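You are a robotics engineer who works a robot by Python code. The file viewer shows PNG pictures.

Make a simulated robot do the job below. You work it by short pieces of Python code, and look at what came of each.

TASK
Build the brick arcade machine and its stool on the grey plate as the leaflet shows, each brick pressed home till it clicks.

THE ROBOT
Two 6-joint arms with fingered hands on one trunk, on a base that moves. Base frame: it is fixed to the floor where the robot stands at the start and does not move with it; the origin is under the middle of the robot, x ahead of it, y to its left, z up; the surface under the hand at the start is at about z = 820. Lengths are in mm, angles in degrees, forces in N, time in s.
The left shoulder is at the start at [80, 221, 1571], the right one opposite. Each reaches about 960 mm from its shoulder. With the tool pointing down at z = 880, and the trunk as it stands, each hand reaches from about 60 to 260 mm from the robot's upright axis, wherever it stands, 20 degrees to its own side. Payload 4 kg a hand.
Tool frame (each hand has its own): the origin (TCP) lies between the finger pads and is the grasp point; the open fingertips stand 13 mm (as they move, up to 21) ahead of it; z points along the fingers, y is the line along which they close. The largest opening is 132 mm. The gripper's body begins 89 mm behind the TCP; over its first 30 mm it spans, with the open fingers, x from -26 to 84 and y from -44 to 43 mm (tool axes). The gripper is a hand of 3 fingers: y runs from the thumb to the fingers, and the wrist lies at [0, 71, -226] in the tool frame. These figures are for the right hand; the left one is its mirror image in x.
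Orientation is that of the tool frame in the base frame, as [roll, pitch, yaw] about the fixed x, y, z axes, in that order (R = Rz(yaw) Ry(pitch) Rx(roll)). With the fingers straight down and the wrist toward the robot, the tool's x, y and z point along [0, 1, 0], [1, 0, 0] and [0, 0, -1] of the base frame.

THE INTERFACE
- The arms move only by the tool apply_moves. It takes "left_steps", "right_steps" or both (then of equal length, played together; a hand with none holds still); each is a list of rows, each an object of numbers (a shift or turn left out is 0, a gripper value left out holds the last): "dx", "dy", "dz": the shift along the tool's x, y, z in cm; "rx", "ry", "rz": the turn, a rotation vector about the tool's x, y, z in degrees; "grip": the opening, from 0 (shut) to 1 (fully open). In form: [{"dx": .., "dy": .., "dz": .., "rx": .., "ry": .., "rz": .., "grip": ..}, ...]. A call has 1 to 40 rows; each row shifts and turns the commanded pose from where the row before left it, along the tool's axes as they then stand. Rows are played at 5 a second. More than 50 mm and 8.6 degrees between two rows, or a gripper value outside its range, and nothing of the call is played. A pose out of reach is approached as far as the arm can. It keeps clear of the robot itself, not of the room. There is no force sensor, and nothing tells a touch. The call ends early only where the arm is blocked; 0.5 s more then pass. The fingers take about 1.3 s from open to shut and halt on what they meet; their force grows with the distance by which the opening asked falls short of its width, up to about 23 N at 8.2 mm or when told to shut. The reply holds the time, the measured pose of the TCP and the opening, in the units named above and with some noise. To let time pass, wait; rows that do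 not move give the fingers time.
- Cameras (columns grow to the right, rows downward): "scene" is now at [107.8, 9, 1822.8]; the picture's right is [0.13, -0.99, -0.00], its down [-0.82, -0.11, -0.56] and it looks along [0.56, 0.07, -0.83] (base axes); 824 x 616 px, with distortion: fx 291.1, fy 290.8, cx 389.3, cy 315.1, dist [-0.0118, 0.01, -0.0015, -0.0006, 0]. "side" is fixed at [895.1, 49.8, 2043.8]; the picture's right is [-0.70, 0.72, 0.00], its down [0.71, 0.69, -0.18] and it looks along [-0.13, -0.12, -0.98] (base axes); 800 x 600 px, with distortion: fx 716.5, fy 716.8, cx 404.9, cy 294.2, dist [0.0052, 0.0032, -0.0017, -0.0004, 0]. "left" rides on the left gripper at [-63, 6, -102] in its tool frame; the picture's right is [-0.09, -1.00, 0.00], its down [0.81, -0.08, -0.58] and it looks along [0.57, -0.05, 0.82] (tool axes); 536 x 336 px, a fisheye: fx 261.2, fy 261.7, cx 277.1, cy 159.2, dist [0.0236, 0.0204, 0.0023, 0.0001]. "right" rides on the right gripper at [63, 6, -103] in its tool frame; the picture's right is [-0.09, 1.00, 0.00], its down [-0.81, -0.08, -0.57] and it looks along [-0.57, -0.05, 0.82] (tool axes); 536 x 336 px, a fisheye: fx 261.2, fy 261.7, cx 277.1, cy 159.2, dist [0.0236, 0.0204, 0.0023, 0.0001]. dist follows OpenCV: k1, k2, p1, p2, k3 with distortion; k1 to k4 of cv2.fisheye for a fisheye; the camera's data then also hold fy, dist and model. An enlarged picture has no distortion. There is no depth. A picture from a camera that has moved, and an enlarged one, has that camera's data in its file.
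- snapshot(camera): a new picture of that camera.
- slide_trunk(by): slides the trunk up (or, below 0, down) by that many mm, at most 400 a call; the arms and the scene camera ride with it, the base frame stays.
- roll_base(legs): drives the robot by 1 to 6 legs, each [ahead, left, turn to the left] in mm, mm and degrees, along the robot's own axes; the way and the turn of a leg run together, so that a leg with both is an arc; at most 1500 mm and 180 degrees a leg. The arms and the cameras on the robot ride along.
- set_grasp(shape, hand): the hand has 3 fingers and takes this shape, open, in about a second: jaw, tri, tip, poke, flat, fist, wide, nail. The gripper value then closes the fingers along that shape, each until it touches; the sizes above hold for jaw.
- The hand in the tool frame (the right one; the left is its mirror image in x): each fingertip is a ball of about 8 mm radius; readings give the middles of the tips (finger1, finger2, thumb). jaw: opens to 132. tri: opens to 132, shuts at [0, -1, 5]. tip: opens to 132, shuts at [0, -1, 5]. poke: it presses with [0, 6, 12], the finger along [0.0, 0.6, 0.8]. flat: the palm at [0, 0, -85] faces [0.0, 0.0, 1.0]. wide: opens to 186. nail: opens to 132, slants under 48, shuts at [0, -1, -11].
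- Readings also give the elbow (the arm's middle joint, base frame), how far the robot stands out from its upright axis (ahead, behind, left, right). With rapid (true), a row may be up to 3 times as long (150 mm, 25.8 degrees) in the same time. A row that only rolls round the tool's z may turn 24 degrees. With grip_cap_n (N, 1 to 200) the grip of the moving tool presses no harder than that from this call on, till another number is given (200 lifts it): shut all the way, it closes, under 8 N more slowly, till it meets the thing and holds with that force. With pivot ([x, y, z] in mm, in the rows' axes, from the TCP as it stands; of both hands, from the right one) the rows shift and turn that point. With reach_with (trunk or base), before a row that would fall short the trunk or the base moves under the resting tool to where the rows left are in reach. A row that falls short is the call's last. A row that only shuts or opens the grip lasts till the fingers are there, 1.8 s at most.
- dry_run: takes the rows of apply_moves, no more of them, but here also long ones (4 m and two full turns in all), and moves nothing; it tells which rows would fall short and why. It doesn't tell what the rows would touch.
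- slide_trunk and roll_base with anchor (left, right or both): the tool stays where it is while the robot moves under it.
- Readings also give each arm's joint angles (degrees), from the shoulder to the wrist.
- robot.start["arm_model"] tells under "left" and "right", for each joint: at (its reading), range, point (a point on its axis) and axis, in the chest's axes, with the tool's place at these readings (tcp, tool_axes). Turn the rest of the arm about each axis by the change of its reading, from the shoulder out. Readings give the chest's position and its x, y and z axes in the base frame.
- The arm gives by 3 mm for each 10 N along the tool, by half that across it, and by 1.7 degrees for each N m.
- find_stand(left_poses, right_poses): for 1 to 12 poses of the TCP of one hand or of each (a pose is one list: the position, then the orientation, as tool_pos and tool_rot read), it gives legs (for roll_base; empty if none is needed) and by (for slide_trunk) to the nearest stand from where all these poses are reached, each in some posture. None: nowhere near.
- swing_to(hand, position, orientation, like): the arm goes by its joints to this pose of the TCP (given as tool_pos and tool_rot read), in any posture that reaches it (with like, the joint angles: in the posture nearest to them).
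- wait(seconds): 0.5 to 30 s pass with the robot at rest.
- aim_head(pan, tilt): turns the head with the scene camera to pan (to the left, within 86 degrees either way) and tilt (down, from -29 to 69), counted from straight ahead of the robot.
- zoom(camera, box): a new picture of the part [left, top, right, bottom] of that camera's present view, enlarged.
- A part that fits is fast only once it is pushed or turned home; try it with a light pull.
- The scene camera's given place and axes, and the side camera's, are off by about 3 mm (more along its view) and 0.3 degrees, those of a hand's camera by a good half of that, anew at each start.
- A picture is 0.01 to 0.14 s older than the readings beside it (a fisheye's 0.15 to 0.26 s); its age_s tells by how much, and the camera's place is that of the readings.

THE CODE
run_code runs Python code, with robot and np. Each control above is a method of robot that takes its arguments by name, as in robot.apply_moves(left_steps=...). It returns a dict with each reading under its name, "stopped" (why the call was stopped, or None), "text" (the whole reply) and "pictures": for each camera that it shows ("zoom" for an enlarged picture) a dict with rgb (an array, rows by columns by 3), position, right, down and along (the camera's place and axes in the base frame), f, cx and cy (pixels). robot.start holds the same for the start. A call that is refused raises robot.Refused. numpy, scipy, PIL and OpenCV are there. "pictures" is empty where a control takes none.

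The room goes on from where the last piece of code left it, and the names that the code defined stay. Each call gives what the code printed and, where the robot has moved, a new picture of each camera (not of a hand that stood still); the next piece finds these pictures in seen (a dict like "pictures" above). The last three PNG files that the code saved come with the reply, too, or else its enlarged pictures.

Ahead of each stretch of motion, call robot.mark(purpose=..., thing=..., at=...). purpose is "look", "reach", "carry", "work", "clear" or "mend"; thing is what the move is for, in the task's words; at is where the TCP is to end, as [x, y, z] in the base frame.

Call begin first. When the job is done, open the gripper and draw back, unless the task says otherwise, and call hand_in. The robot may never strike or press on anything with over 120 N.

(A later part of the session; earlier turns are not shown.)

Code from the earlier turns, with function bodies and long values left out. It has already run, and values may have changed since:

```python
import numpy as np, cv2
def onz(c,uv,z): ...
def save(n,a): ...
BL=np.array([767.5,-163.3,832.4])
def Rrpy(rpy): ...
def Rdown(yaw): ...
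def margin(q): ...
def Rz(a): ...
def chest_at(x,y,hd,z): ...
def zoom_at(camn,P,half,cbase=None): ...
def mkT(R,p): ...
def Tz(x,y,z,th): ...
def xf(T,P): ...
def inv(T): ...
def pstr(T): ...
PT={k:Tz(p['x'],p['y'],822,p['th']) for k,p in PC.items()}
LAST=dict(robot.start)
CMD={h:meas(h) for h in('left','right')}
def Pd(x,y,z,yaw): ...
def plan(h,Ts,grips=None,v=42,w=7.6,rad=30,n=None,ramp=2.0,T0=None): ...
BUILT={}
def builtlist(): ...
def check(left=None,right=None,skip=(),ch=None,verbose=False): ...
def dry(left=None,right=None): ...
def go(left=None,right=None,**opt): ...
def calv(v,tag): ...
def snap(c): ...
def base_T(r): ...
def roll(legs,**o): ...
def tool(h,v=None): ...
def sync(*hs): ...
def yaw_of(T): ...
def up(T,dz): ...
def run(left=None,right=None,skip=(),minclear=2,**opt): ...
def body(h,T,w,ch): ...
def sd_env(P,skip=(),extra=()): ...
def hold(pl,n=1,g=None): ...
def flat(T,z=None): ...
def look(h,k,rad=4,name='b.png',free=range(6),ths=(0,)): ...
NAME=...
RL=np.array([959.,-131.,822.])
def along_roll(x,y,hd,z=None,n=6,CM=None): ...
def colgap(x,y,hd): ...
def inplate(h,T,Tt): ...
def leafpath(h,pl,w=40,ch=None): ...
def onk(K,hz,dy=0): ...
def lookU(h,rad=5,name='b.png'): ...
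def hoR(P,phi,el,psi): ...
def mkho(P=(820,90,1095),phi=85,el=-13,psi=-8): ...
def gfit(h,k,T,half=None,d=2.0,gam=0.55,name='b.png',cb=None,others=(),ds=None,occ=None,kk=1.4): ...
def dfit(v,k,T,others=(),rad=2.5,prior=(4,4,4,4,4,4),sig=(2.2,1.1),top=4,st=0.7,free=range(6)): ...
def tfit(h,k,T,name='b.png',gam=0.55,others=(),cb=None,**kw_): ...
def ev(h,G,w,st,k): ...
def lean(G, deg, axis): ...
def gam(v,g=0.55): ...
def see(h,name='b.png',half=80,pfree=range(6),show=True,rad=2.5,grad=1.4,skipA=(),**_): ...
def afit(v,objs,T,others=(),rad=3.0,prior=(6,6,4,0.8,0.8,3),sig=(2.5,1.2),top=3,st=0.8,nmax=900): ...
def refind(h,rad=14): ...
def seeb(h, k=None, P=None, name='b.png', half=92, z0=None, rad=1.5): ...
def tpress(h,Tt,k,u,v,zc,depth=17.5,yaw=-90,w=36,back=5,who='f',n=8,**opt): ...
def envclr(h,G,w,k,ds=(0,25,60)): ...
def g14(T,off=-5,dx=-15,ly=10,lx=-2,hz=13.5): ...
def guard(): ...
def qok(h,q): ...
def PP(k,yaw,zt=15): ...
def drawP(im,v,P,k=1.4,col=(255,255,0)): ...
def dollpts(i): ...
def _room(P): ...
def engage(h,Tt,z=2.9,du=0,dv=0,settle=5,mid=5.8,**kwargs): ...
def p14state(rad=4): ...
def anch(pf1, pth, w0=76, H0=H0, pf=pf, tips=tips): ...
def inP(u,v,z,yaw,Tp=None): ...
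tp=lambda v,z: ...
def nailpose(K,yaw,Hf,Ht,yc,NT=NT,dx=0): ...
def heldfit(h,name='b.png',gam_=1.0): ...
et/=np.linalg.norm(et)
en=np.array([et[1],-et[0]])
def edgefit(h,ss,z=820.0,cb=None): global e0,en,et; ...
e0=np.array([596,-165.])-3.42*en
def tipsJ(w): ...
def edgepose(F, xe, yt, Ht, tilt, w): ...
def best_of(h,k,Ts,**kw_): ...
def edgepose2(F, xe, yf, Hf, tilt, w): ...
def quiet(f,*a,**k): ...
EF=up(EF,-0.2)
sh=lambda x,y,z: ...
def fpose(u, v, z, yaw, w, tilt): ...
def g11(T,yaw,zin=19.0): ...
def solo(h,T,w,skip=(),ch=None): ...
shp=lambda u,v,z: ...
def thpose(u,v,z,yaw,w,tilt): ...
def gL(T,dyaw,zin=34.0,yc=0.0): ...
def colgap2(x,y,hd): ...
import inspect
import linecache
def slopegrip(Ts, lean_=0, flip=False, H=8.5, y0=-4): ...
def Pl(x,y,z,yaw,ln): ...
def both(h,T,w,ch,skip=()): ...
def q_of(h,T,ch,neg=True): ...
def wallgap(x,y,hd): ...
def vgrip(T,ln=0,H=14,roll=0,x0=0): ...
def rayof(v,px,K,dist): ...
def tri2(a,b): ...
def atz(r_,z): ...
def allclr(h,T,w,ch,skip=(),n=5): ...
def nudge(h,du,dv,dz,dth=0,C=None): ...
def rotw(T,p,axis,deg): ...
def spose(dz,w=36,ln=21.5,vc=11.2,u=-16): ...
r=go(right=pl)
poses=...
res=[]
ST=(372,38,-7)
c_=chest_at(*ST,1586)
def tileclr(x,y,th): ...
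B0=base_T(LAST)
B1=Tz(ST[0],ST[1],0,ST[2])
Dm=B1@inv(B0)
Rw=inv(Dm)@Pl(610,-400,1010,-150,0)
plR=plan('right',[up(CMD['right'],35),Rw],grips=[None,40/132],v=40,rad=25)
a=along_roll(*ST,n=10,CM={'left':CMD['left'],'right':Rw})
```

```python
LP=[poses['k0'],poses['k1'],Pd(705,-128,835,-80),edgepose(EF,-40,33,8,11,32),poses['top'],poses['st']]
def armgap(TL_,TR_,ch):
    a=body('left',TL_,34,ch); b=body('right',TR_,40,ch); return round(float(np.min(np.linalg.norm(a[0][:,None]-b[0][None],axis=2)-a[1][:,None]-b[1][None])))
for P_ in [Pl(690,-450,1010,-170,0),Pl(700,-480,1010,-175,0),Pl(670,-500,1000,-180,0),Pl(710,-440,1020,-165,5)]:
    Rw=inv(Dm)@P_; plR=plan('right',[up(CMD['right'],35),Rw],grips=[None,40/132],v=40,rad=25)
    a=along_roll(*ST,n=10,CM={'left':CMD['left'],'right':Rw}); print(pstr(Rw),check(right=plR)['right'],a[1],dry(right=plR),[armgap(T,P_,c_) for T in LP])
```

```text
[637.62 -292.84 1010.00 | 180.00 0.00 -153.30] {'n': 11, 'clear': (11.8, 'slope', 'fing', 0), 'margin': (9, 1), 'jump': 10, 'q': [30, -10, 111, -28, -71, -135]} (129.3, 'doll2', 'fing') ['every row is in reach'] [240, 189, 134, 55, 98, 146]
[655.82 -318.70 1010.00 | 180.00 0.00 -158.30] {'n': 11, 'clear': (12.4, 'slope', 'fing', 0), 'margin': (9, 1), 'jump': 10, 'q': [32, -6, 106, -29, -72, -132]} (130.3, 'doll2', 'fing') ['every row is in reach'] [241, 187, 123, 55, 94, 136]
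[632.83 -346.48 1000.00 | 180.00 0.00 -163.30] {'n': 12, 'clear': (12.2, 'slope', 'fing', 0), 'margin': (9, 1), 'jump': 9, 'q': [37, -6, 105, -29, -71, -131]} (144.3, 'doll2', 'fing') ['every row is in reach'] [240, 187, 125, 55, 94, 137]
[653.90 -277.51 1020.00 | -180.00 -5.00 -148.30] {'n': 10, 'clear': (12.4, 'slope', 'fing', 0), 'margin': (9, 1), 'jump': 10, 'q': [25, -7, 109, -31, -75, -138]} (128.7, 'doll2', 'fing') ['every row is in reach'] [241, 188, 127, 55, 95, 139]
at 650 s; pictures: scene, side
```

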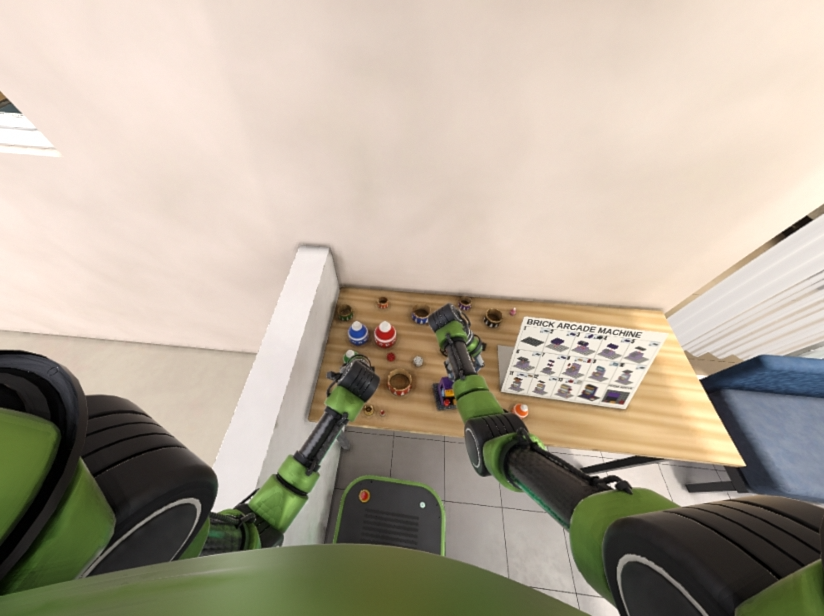

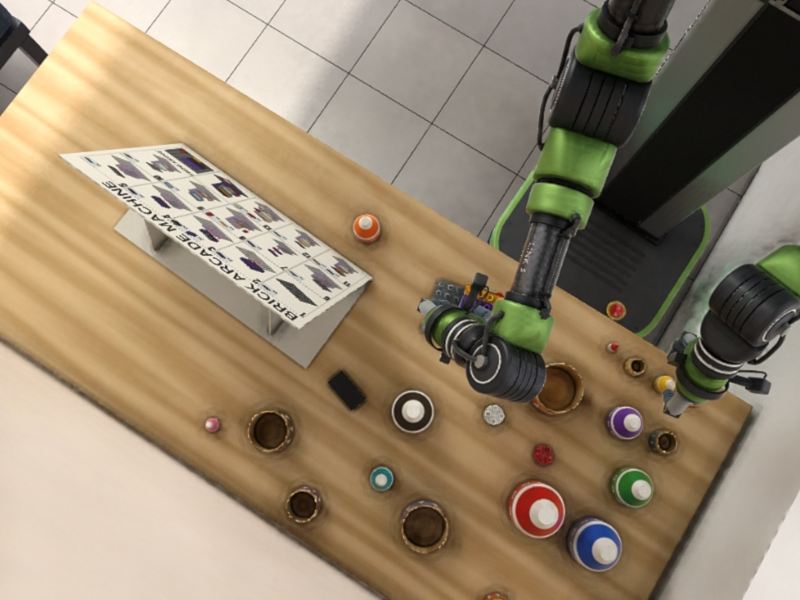

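```python
Rw=inv(Dm)@Pl(700,-470,1010,-172,0); plR=plan('right',[up(CMD['right'],35),Rw],grips=[None,40/132],v=40,rad=25)
robot.mark(purpose='clear',thing=NAME['slope'],at=Rw[:3,3].round().tolist())
r=run(right=plR,skip=('slope',))
def leg_to(x,y,hd):
    d=inv(base_T(LAST))@Tz(x,y,0,hd); dth=np.radians(yaw_of(d)); v_=Rz(-dth/2)@d[:3,3]*((dth/2)/np.sin(dth/2) if abs(dth)>1e-4 else 1); return [round(float(v_[0]),1),round(float(v_[1]),1),round(float(np.degrees(dth)),1)]
robot.mark(purpose='reach',thing=NAME['ktile'],at=[926,-54,835])
r=roll([leg_to(*ST)]); print(r['stopped'],r['chest position'])
o,Tt=look('left','ktile',rad=6,free=(0,1,5),name='k.png')
```

```text
{'right': {'n': 11, 'clear': (26.2, 'o14', 'fing', 0), 'margin': (9, 1), 'jump': 10, 'q': [31, -7, 107, -28, -71, -134]}, 'arms': 141} 
right t 652.9 at [651.1, -309.0, 1009.5] [179.8, 0.0, -155.5] err [-1.8  0.1 -0.5] w 39.4 [[11.8, 27.9, 4.7], [-12.2, 27.4, 4.7], [0.3, -28.9, 4.2]]
[377.7, 40.5, -6.9] 655.4
left [792.1, 129.6, 986.1] [180.0, 4.1, -85.0] cmd [798.26 130.92 985.00 | 180.00 4.00 -84.60]
right [695.4, -466.0, 1010.8] [179.7, 0.0, -172.3] cmd [706.59 -466.93 1010.00 | 180.00 0.00 -171.90]
None [375.1, 38.4, 1585.3]
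ktile [924.61 -54.66 822.00 | 0.00 0.00 -94.77] was [926.00 -54.00 822.00 | 0.00 0.00 -94.90] s 6.3 141 168 0.0 | in tool [206.62 -115.73 150.06 | -179.27 4.02 9.88]
at 655 s; pictures: scene, right, left, side, k.png
```

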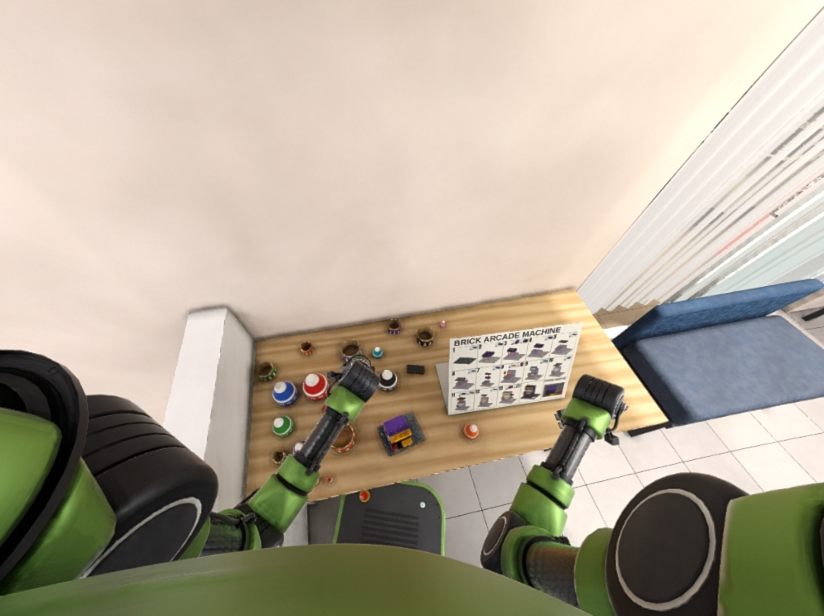

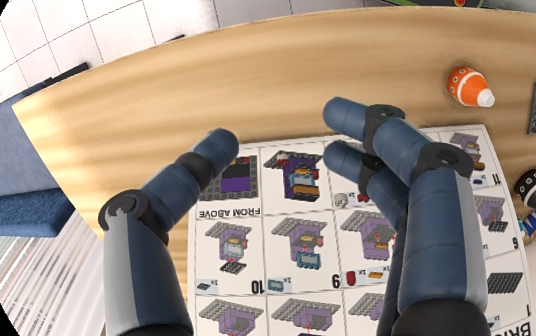

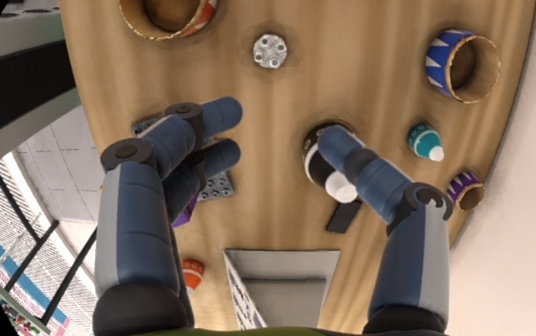

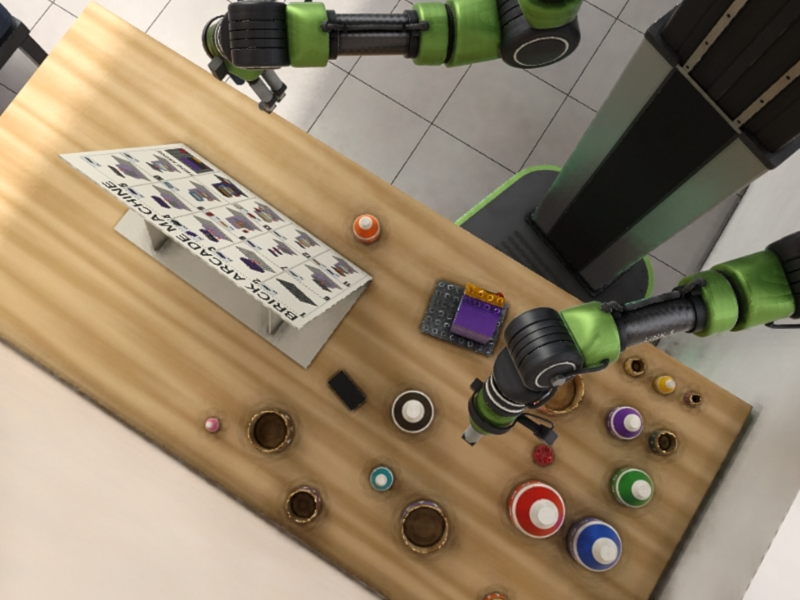

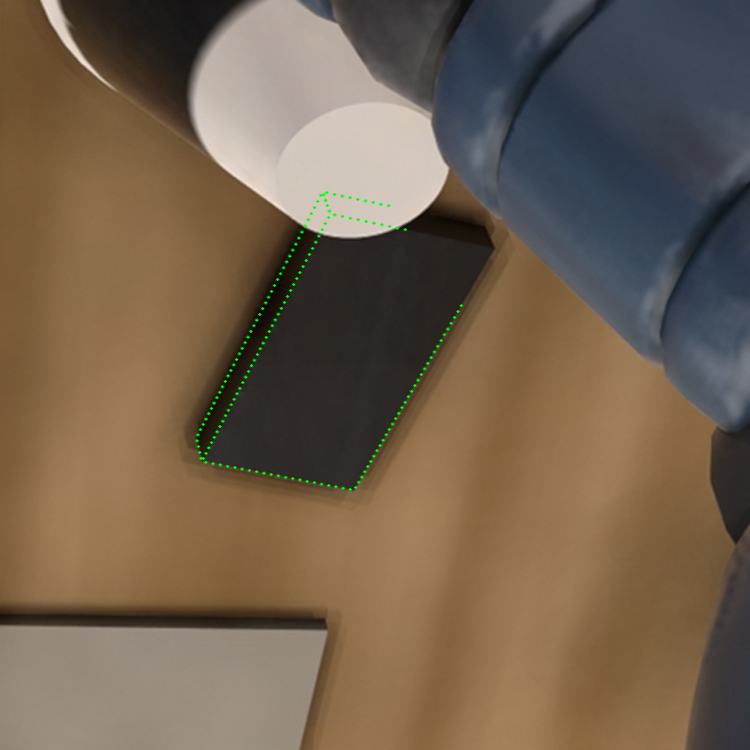

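```python
sync()
zz=robot.zoom(camera='right',box=[185,125,335,215])['pictures']['zoom']['rgb']; save('lf.png',cv2.resize(np.ascontiguousarray(zz[::-1,::-1]),None,fx=2.2,fy=2.2,interpolation=cv2.INTER_CUBIC))
cs=snap('scene'); zz=robot.zoom(camera='scene',box=[440,365,530,420])['pictures']['zoom']['rgb']; save('lf2.png',cv2.resize(zz,None,fx=1.6,fy=1.6,interpolation=cv2.INTER_CUBIC))
```

```text
at 655 s; pictures: lf.png, lf2.png
```

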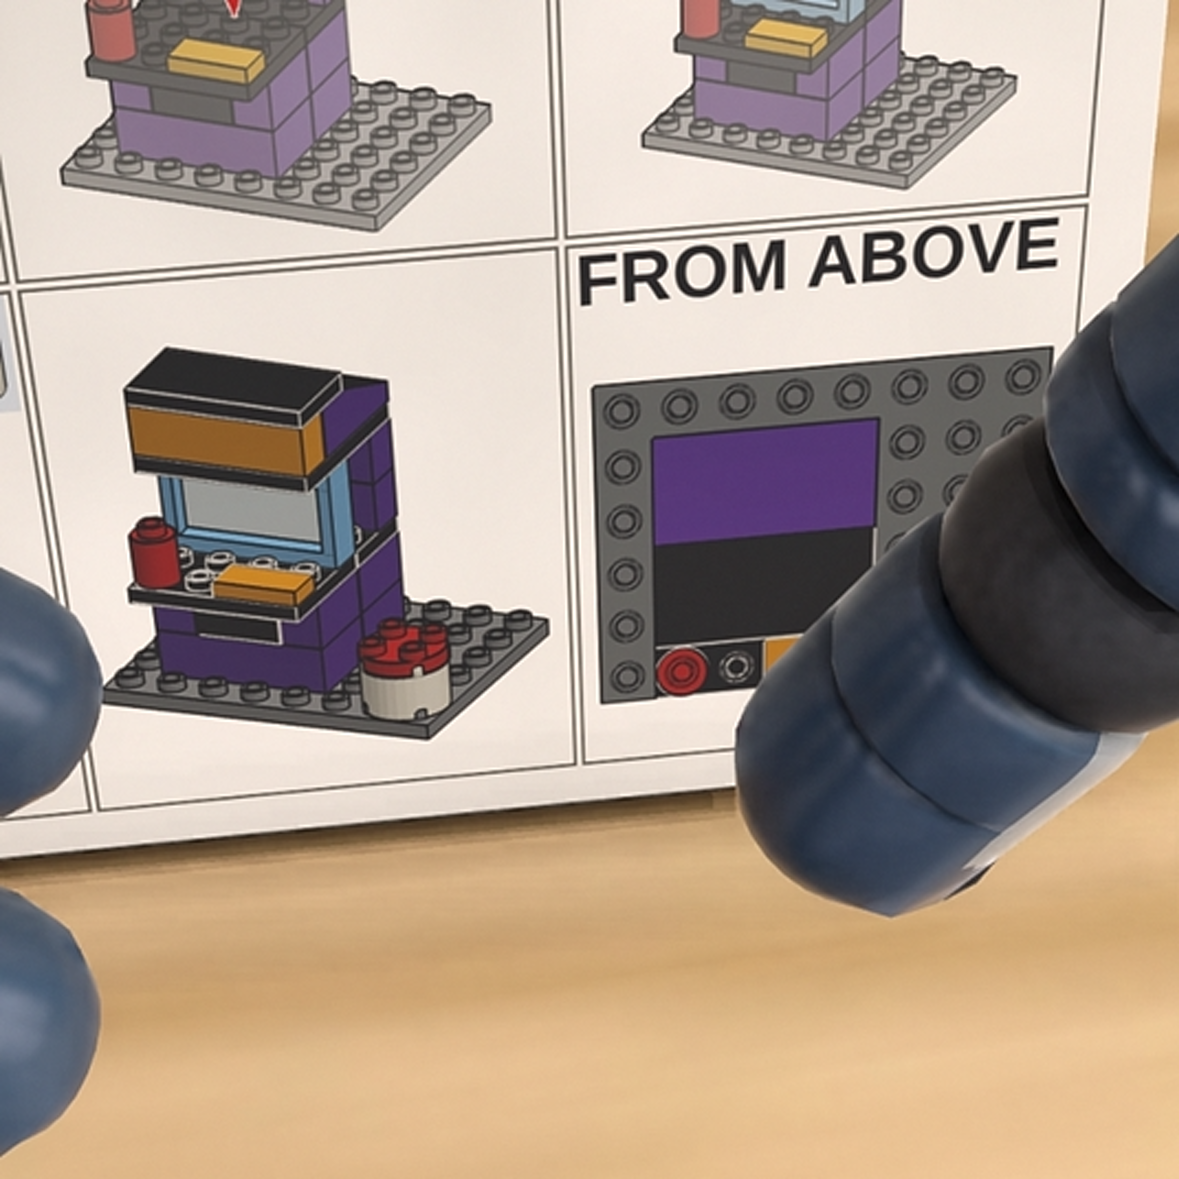

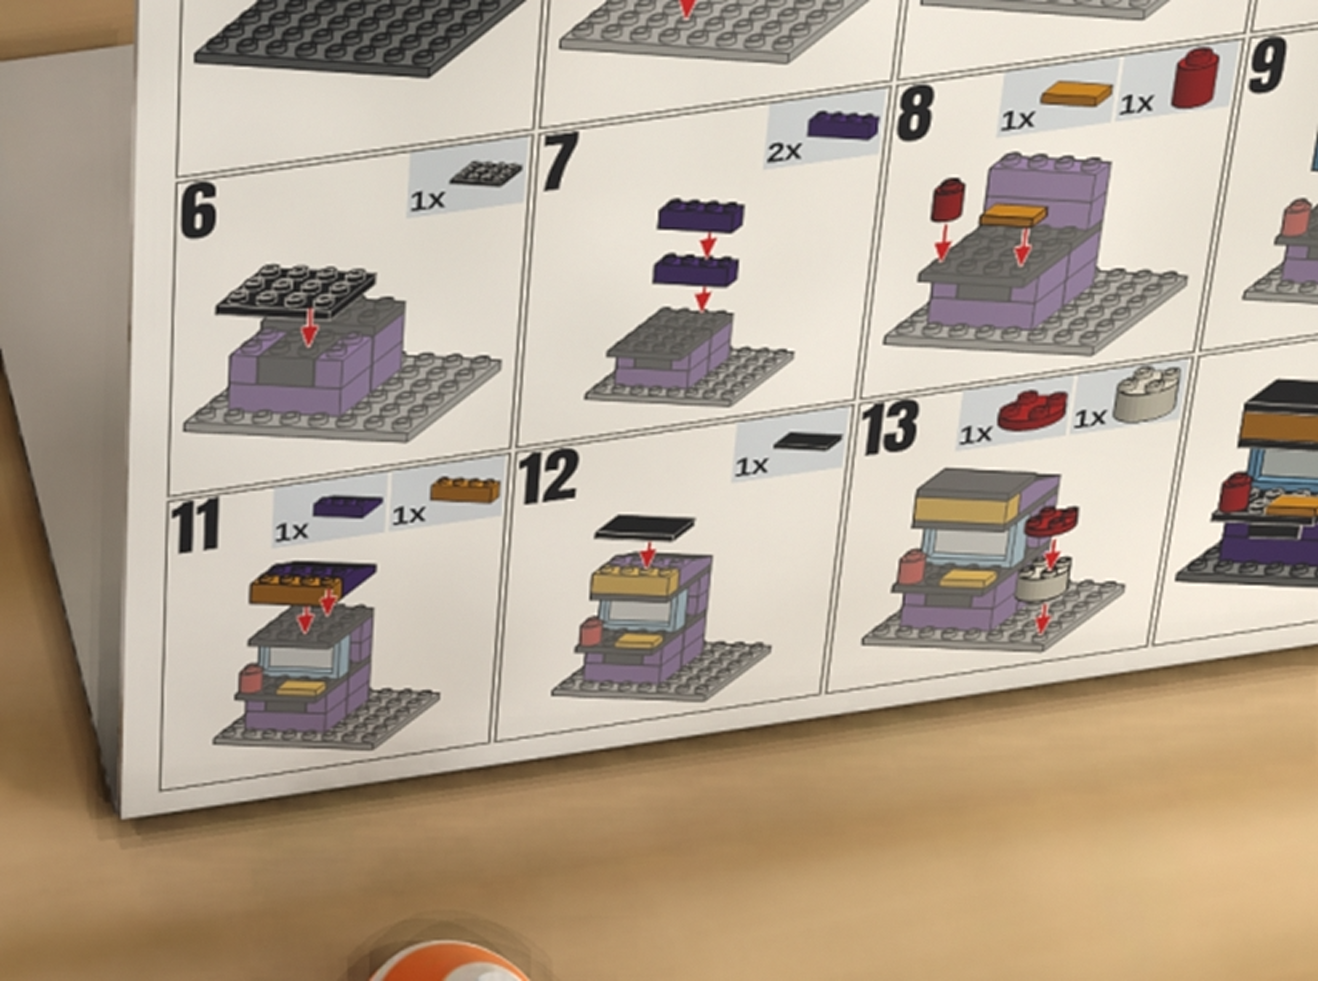

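```python
h='left'; PT['ktile']=flat(o['T'],822); K=PT['ktile']
Gk=Pd(K[0,3],K[1,3],822+13.3,yaw_of(K)); Hk=up(Gk,15)
pl=hold(plan(h,[Pd(880,-10,965,-92),up(Hk,55),Hk],grips=[None,42/132,None],v=34,rad=35),4)
print(leafpath(h,pl))
r=run(left=pl,grip_cap_n=200)
o,Tt=look(h,'ktile',rad=4); print(inplate(h,o['T'],Tt).tolist())
```

```text
([221, 198, 167, 136, 105, 76, 55, 47, 41, 43, 42, 42, 42, 42, 42], 30)
{'left': {'n': 15, 'clear': (13.1, 'ktile', 'fing', 10), 'margin': (30, 0), 'jump': 12, 'q': [-31, 25, 39, -39, -35, -120]}, 'arms': 238} 
left t 659.1 at [925.5, -55.3, 849.1] [179.8, 0.3, -94.8] err [ 0.9 -0.6 -1.2] w 41.5 [[-12.1, 28.9, 4.4], [12.8, 28.7, 5.5], [-0.1, -30.4, 4.2]]
ktile [925.75 -51.75 822.88 | 0.77 0.62 -94.70] was [924.61 -54.66 822.00 | 0.00 0.00 -94.77] s 5.6 158 158 0.02 | in tool [-1.85 -1.94 26.34 | -178.90 -0.49 -0.13]
[[-10.5, -30.4, 22.4], [14.4, -30.3, 21.6], [1.6, 28.9, 21.6]]
at 659 s; pictures: scene, left, side, b.png
```

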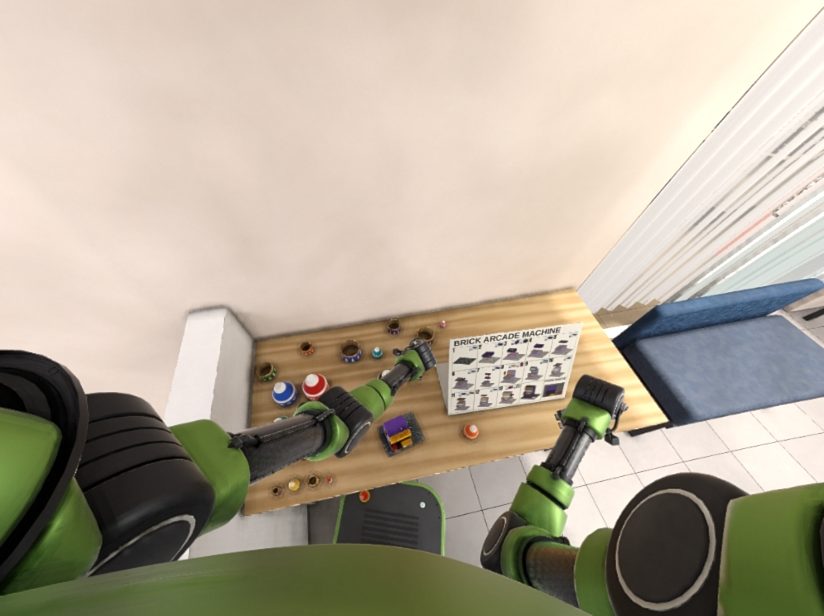

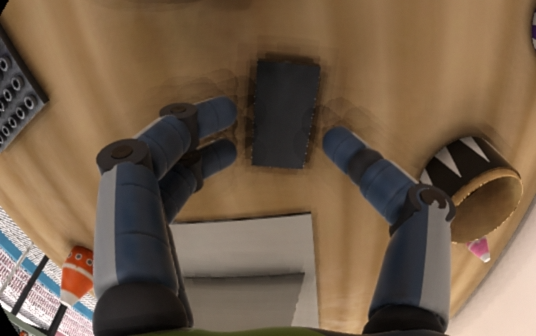

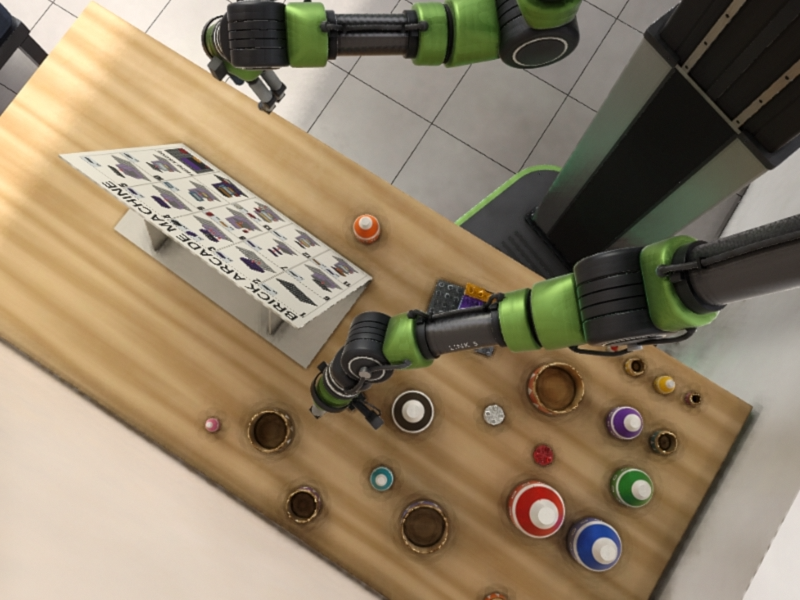

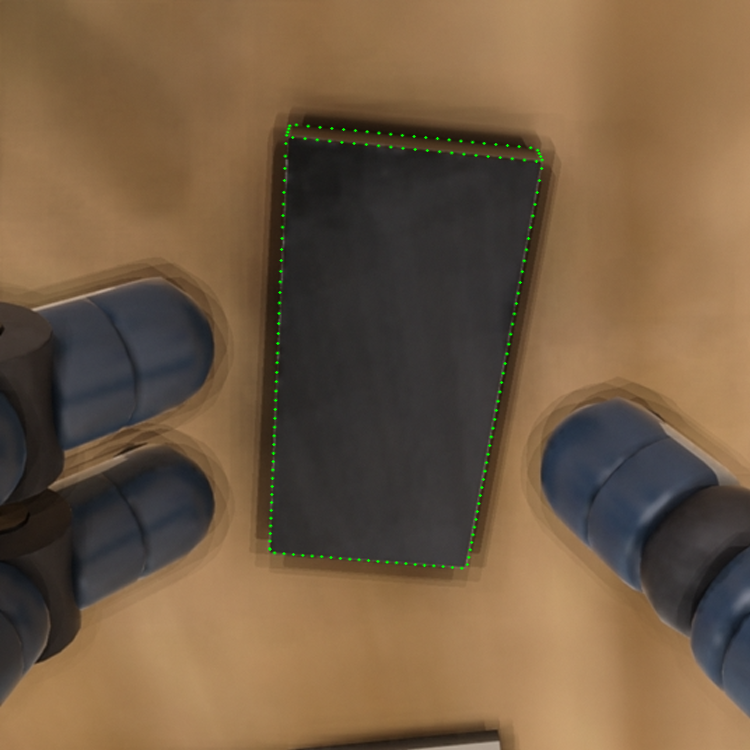

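```python
o,Tt=look(h,'ktile',rad=4,free=(0,1,2,5),name=None); K=PT['ktile']=flat(o['T'],o['T'][2,3]); CMD[h]=Tt
def slidepose(x,y,th,z=822,H=9.0): 
    R=Rdown(th)@Rrpy([-1.0,0,0]); return mkT(R,np.array([x,y,z+H])-R@[0,-0.3,4.4])
Gk=slidepose(K[0,3],K[1,3],yaw_of(K),K[2,3])
r=run(left=hold(plan(h,[Gk],grips=[37/132],n=4,ramp=1),2),skip=('ktile',))
r=go(left=[(Gk,29/132),(Gk,None),(Gk,None)],grip_cap_n=2)
o,Tt=look(h,'ktile',rad=2.5,free=(0,1,2,5)); print(inplate(h,o['T'],Tt).tolist())
```

```text
ktile [925.80 -52.05 822.28 | 0.00 0.00 -94.84] was [924.61 -54.66 822.00 | 0.00 0.00 -94.77] s 5.5 158 158 0.0 | in tool [-1.55 -2.02 26.94 | -179.68 0.13 0.00]
{'left': {'n': 6, 'clear': (40.0, 'doll0', 'fing', 3), 'margin': (28, 3), 'jump': 3, 'q': [-31, 28, 30, -42, -30, -115]}, 'arms': 239} 
left t 660.4 at [926.5, -54.3, 837.1] [179.0, -0.4, -94.9] err [ 0.9 -2.3  1.4] w 37.9 [[-11.8, 27.5, 4.7], [12.4, 26.1, 5.7], [-0.4, -28.2, 3.8]]
left t 662.3 at [926.4, -54.2, 837.0] [179.0, -0.3, -94.9] err [ 0.8 -2.2  1.3] w 28.3 [[-11.5, 23.3, 4.1], [11.8, 21.5, 5.0], [0.1, -24.1, 5.5]]
ktile [927.14 -51.93 822.85 | 0.00 0.00 -96.15] was [925.80 -52.05 822.28 | 0.00 0.00 -94.84] s 6.3 127 128 0.0 | in tool [-1.59 -0.38 12.75 | -179.14 -0.19 1.25]
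[[-9.4, -23.8, 9.0], [13.8, -21.5, 8.1], [1.2, 23.9, 6.9]]
at 662 s; pictures: scene, left, side, b.png
```

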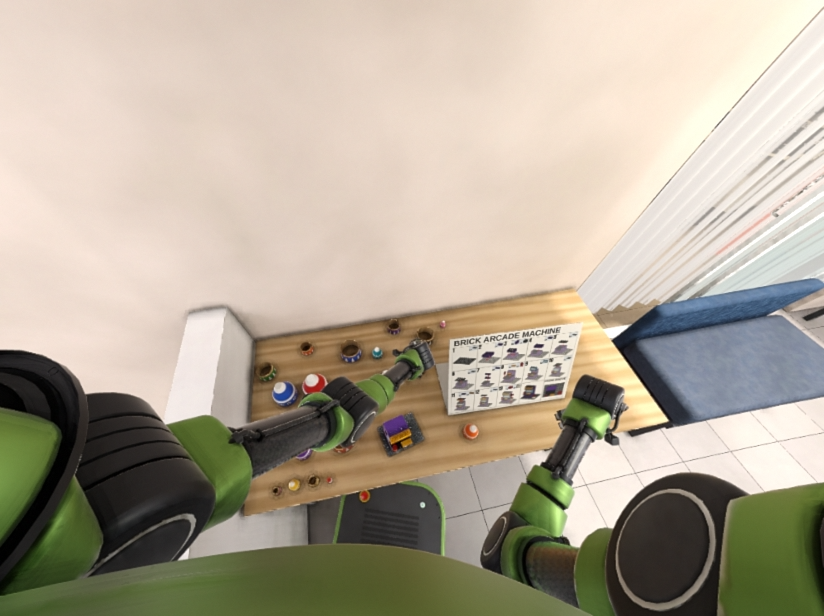

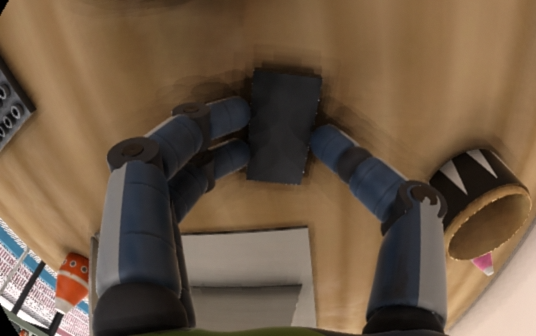

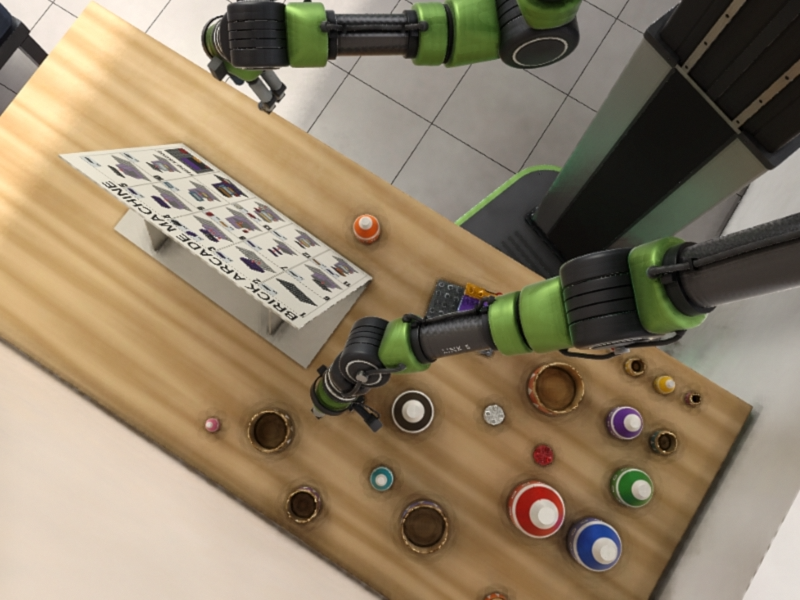

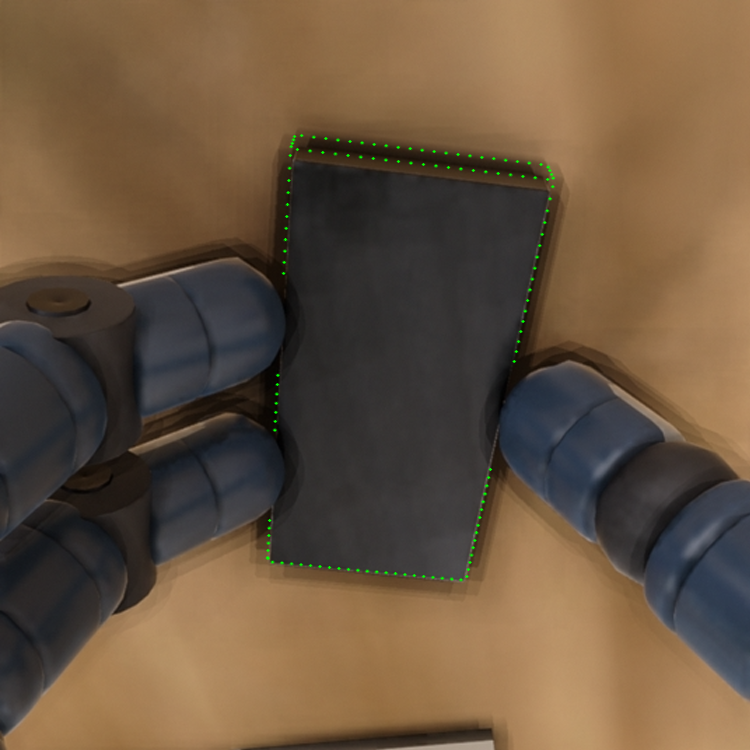

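```python
C=CMD[h].copy(); z0=K[2,3]; xe=-42
pe=xf(EF,[xe,23,0])
route=[(870,-60,-90,0),(815,-77,-88,-0.1),(770,-100,-85,-0.2),(740,-113,-82,-0.3),(705,-127,-80,-0.4),(660,-129,-78.4,-0.5),(pe[0],pe[1],-78.4,-0.6)]
pl=hold(plan(h,[slidepose(x,y,th,z0+dz) for x,y,th,dz in route],v=22,rad=20,ramp=3),4)
print(len(pl),min(tileclr(T[0,3],T[1,3],yaw_of(T)) for T,_ in pl),min(leafpath(h,pl,32)[0]),pe)
robot.mark(purpose='carry',thing=NAME['ktile'],at=pl[-1][0][:3,3].round().tolist())
r=run(left=pl,skip=('ktile',),minclear=10)
PT['ktile']=Tz(pe[0],pe[1],821.7,-79)
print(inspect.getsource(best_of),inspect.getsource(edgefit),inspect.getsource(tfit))
o,Tt=look(h,'ktile',rad=5,free=(0,1,2,5)); print(inplate(h,o['T'],Tt).tolist())
```

```text
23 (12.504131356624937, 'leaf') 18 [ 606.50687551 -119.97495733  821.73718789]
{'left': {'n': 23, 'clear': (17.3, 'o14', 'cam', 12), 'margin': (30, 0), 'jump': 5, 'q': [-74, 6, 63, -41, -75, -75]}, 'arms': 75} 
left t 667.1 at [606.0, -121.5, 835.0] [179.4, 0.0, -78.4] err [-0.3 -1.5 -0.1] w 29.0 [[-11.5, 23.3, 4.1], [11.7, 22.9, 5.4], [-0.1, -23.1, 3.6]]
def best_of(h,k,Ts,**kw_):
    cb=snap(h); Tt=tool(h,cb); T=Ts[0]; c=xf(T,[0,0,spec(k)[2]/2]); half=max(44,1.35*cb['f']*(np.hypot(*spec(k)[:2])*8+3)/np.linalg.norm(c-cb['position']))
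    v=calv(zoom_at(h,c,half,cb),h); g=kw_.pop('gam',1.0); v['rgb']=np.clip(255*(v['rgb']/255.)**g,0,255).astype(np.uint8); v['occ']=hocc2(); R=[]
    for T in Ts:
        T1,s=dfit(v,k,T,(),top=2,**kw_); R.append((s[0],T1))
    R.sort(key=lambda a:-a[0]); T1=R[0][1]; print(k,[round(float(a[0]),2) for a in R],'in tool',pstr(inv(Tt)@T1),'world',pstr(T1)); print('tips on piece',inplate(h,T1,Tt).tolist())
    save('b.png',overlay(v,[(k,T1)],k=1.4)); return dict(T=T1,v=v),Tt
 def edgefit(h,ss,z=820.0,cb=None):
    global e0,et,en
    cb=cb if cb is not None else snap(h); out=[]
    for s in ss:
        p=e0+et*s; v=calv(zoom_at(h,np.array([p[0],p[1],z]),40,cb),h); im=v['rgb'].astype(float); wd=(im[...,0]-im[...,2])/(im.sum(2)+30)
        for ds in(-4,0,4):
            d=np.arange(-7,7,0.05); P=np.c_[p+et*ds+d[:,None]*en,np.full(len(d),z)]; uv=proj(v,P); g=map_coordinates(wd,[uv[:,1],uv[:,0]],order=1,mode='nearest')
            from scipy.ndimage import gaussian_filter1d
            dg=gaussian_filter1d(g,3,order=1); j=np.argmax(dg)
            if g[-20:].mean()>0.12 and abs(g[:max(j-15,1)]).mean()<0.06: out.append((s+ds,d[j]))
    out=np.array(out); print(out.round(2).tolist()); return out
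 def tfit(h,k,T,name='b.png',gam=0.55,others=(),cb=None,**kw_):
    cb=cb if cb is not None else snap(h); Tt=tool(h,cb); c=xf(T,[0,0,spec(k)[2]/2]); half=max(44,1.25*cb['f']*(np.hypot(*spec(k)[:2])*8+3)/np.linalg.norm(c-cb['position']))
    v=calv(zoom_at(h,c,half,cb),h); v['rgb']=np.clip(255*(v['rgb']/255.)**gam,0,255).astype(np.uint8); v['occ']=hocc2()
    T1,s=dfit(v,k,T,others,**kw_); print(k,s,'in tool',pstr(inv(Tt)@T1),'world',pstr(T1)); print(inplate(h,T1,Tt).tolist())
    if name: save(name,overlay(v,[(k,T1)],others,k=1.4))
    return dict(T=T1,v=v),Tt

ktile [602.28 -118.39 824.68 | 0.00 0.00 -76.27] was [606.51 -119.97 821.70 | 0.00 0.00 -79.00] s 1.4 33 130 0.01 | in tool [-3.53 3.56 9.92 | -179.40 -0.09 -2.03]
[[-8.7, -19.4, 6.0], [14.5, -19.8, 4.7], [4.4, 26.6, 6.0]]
at 667 s; pictures: scene, left, side, b.png
```

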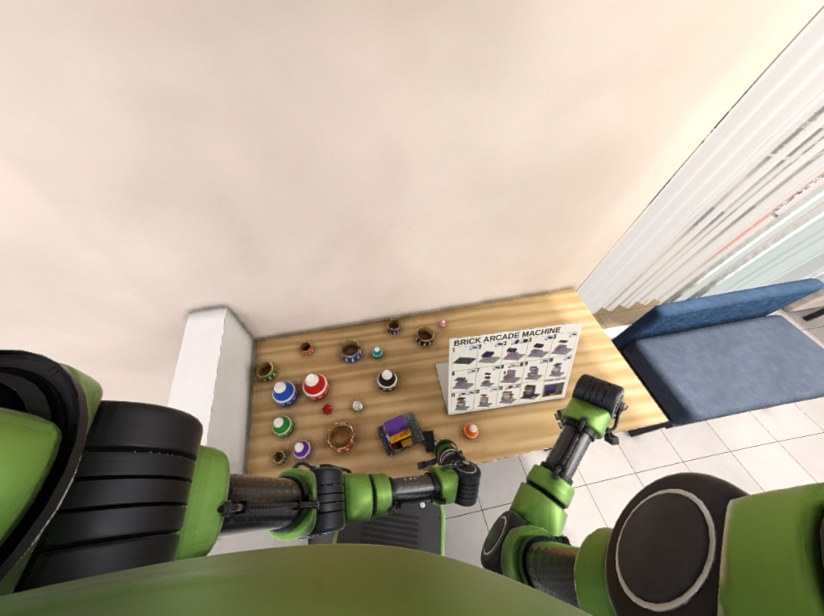

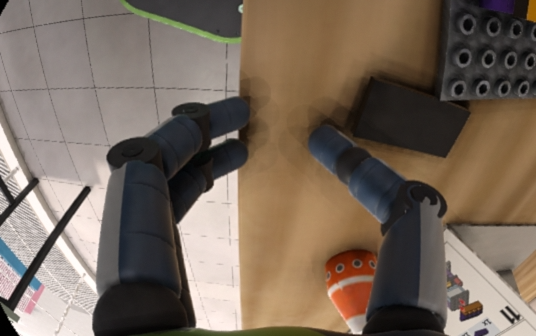

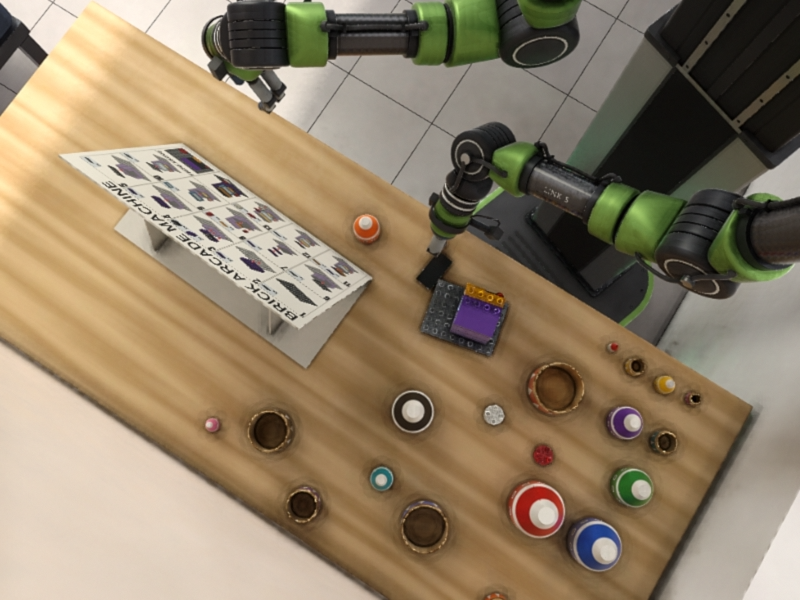

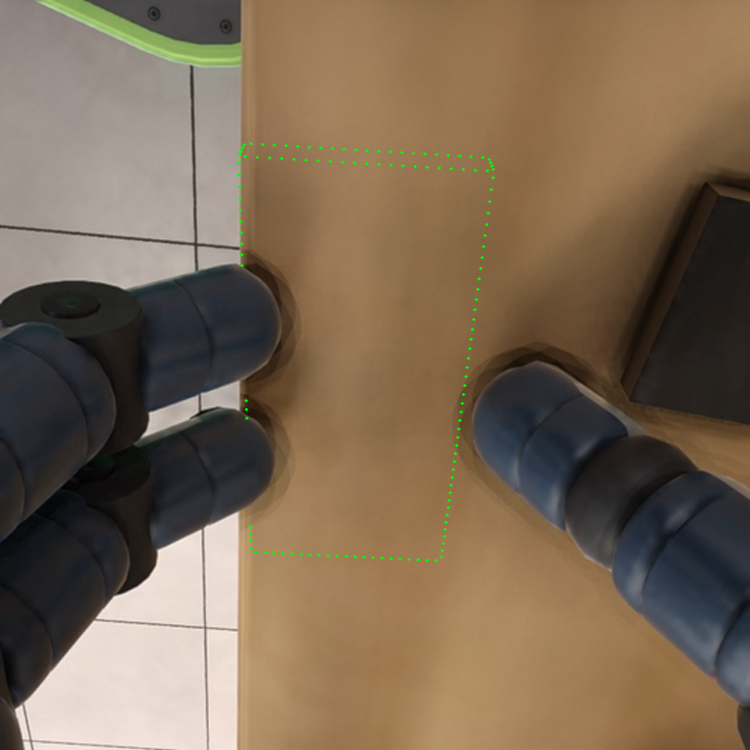

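```python
cb=snap(h); Tt=tool(h,cb); CMD[h]=Tt
v=calv(zoom_at(h,np.array([680,-105,825.]),75,cb),h); save('z.png',v['rgb'])
im=v['rgb'].astype(float); print(im.shape)
cs=snap('side'); vs=calv(zoom_at('side',np.array([680,-100,825.]),45,cs),'side'); save('a.png',vs['rgb'])
```

```text
(536, 536, 3)
at 667 s; pictures: z.png, a.png
```

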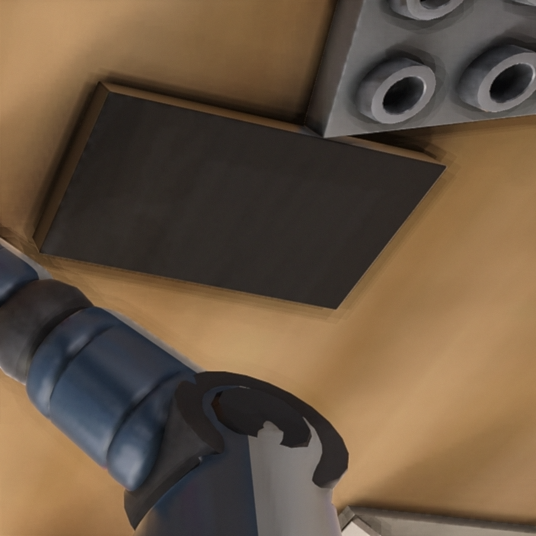

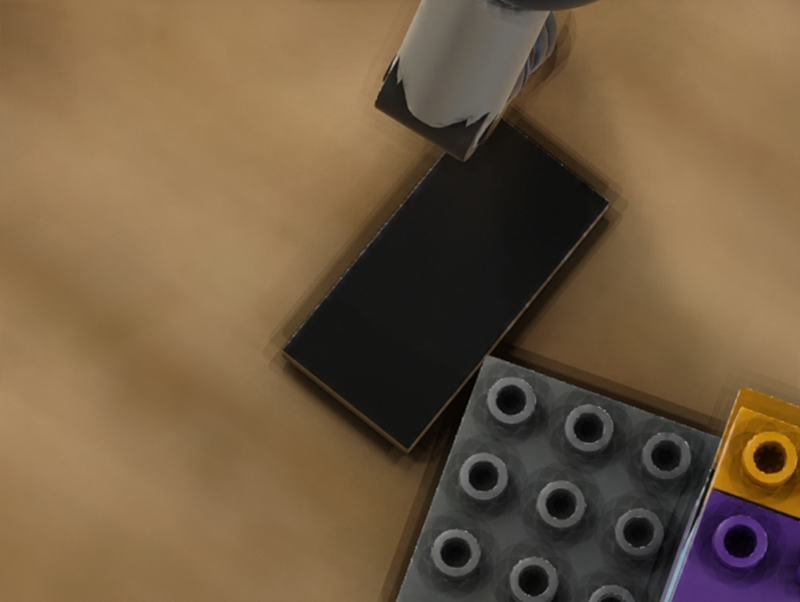

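```python
Pc=onz(v,np.array([[108,91],[446,166],[336,309],[40,252]],float),828); print(Pc.round(1)); c=Pc.mean(0); d=(Pc[1]-Pc[0]+Pc[2]-Pc[3]); th=np.degrees(np.arctan2(d[1],d[0])); print(c,th)
o,Tt=best_of(h,'ktile',[Tz(c[0],c[1],822,th)],rad=1.4,prior=(4,4,3,0.3,0.3,4))
PT['ktile']=flat(o['T'],o['T'][2,3])
Tt=seeb(h,P=(40,-20,6),name='c.png',rad=4,half=70)
print(pstr(inv(PT['plate'])@PT['ktile']),pstr(inv(EF)@PT['ktile']))
E_=edgefit(h,[-40,-20,-10,60,70,80],z=821.5); print(e0,et,en)
```

```text
[[ 639.2  -78.8  828. ]
 [ 702.4  -73.1  828. ]
 [ 705.4 -104.2  828. ]
 [ 642.5 -109.8  828. ]]
[672.3730372  -91.47471138 828.        ] 5.118698765600495
ktile [3.68] in tool [-15.41 -70.90 12.34 | -179.84 0.65 -83.51] world [672.75 -91.67 821.45 | -0.02 -0.07 5.21]
tips on piece [[-93.1, -14.5, 9.3], [-90.0, -37.5, 8.1], [-45.7, -20.6, 9.3]]
plate [696.02 2.50 821.66 | 0.18 -0.15 -65.83] [4.95, 4.95] 1690 1702 0.13 tips in plate [[59.9, -152.5, 9.3], [82.6, -157.1, 8.0], [81.0, -109.6, 9.2]]
[76.38 -59.79 -0.23 | 0.09 0.22 71.03] [-56.43 93.58 -0.29 | 0.00 0.00 83.63]
[[-44.0, 1.2], [-40.0, 1.2], [-36.0, 1.2], [-24.0, 1.2], [-20.0, 1.2], [-16.0, 1.15], [-14.0, 1.2], [-10.0, 1.2], [-6.0, 1.2], [56.0, 3.95], [60.0, 1.05], [64.0, 1.05], [66.0, 1.05], [70.0, 1.05], [74.0, 1.05], [76.0, 1.05], [80.0, 1.05]]
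[ 592.64959388 -165.68642467] [-0.20070897  0.97965091] [0.97965091 0.20070897]
at 667 s; pictures: b.png, c.png
```

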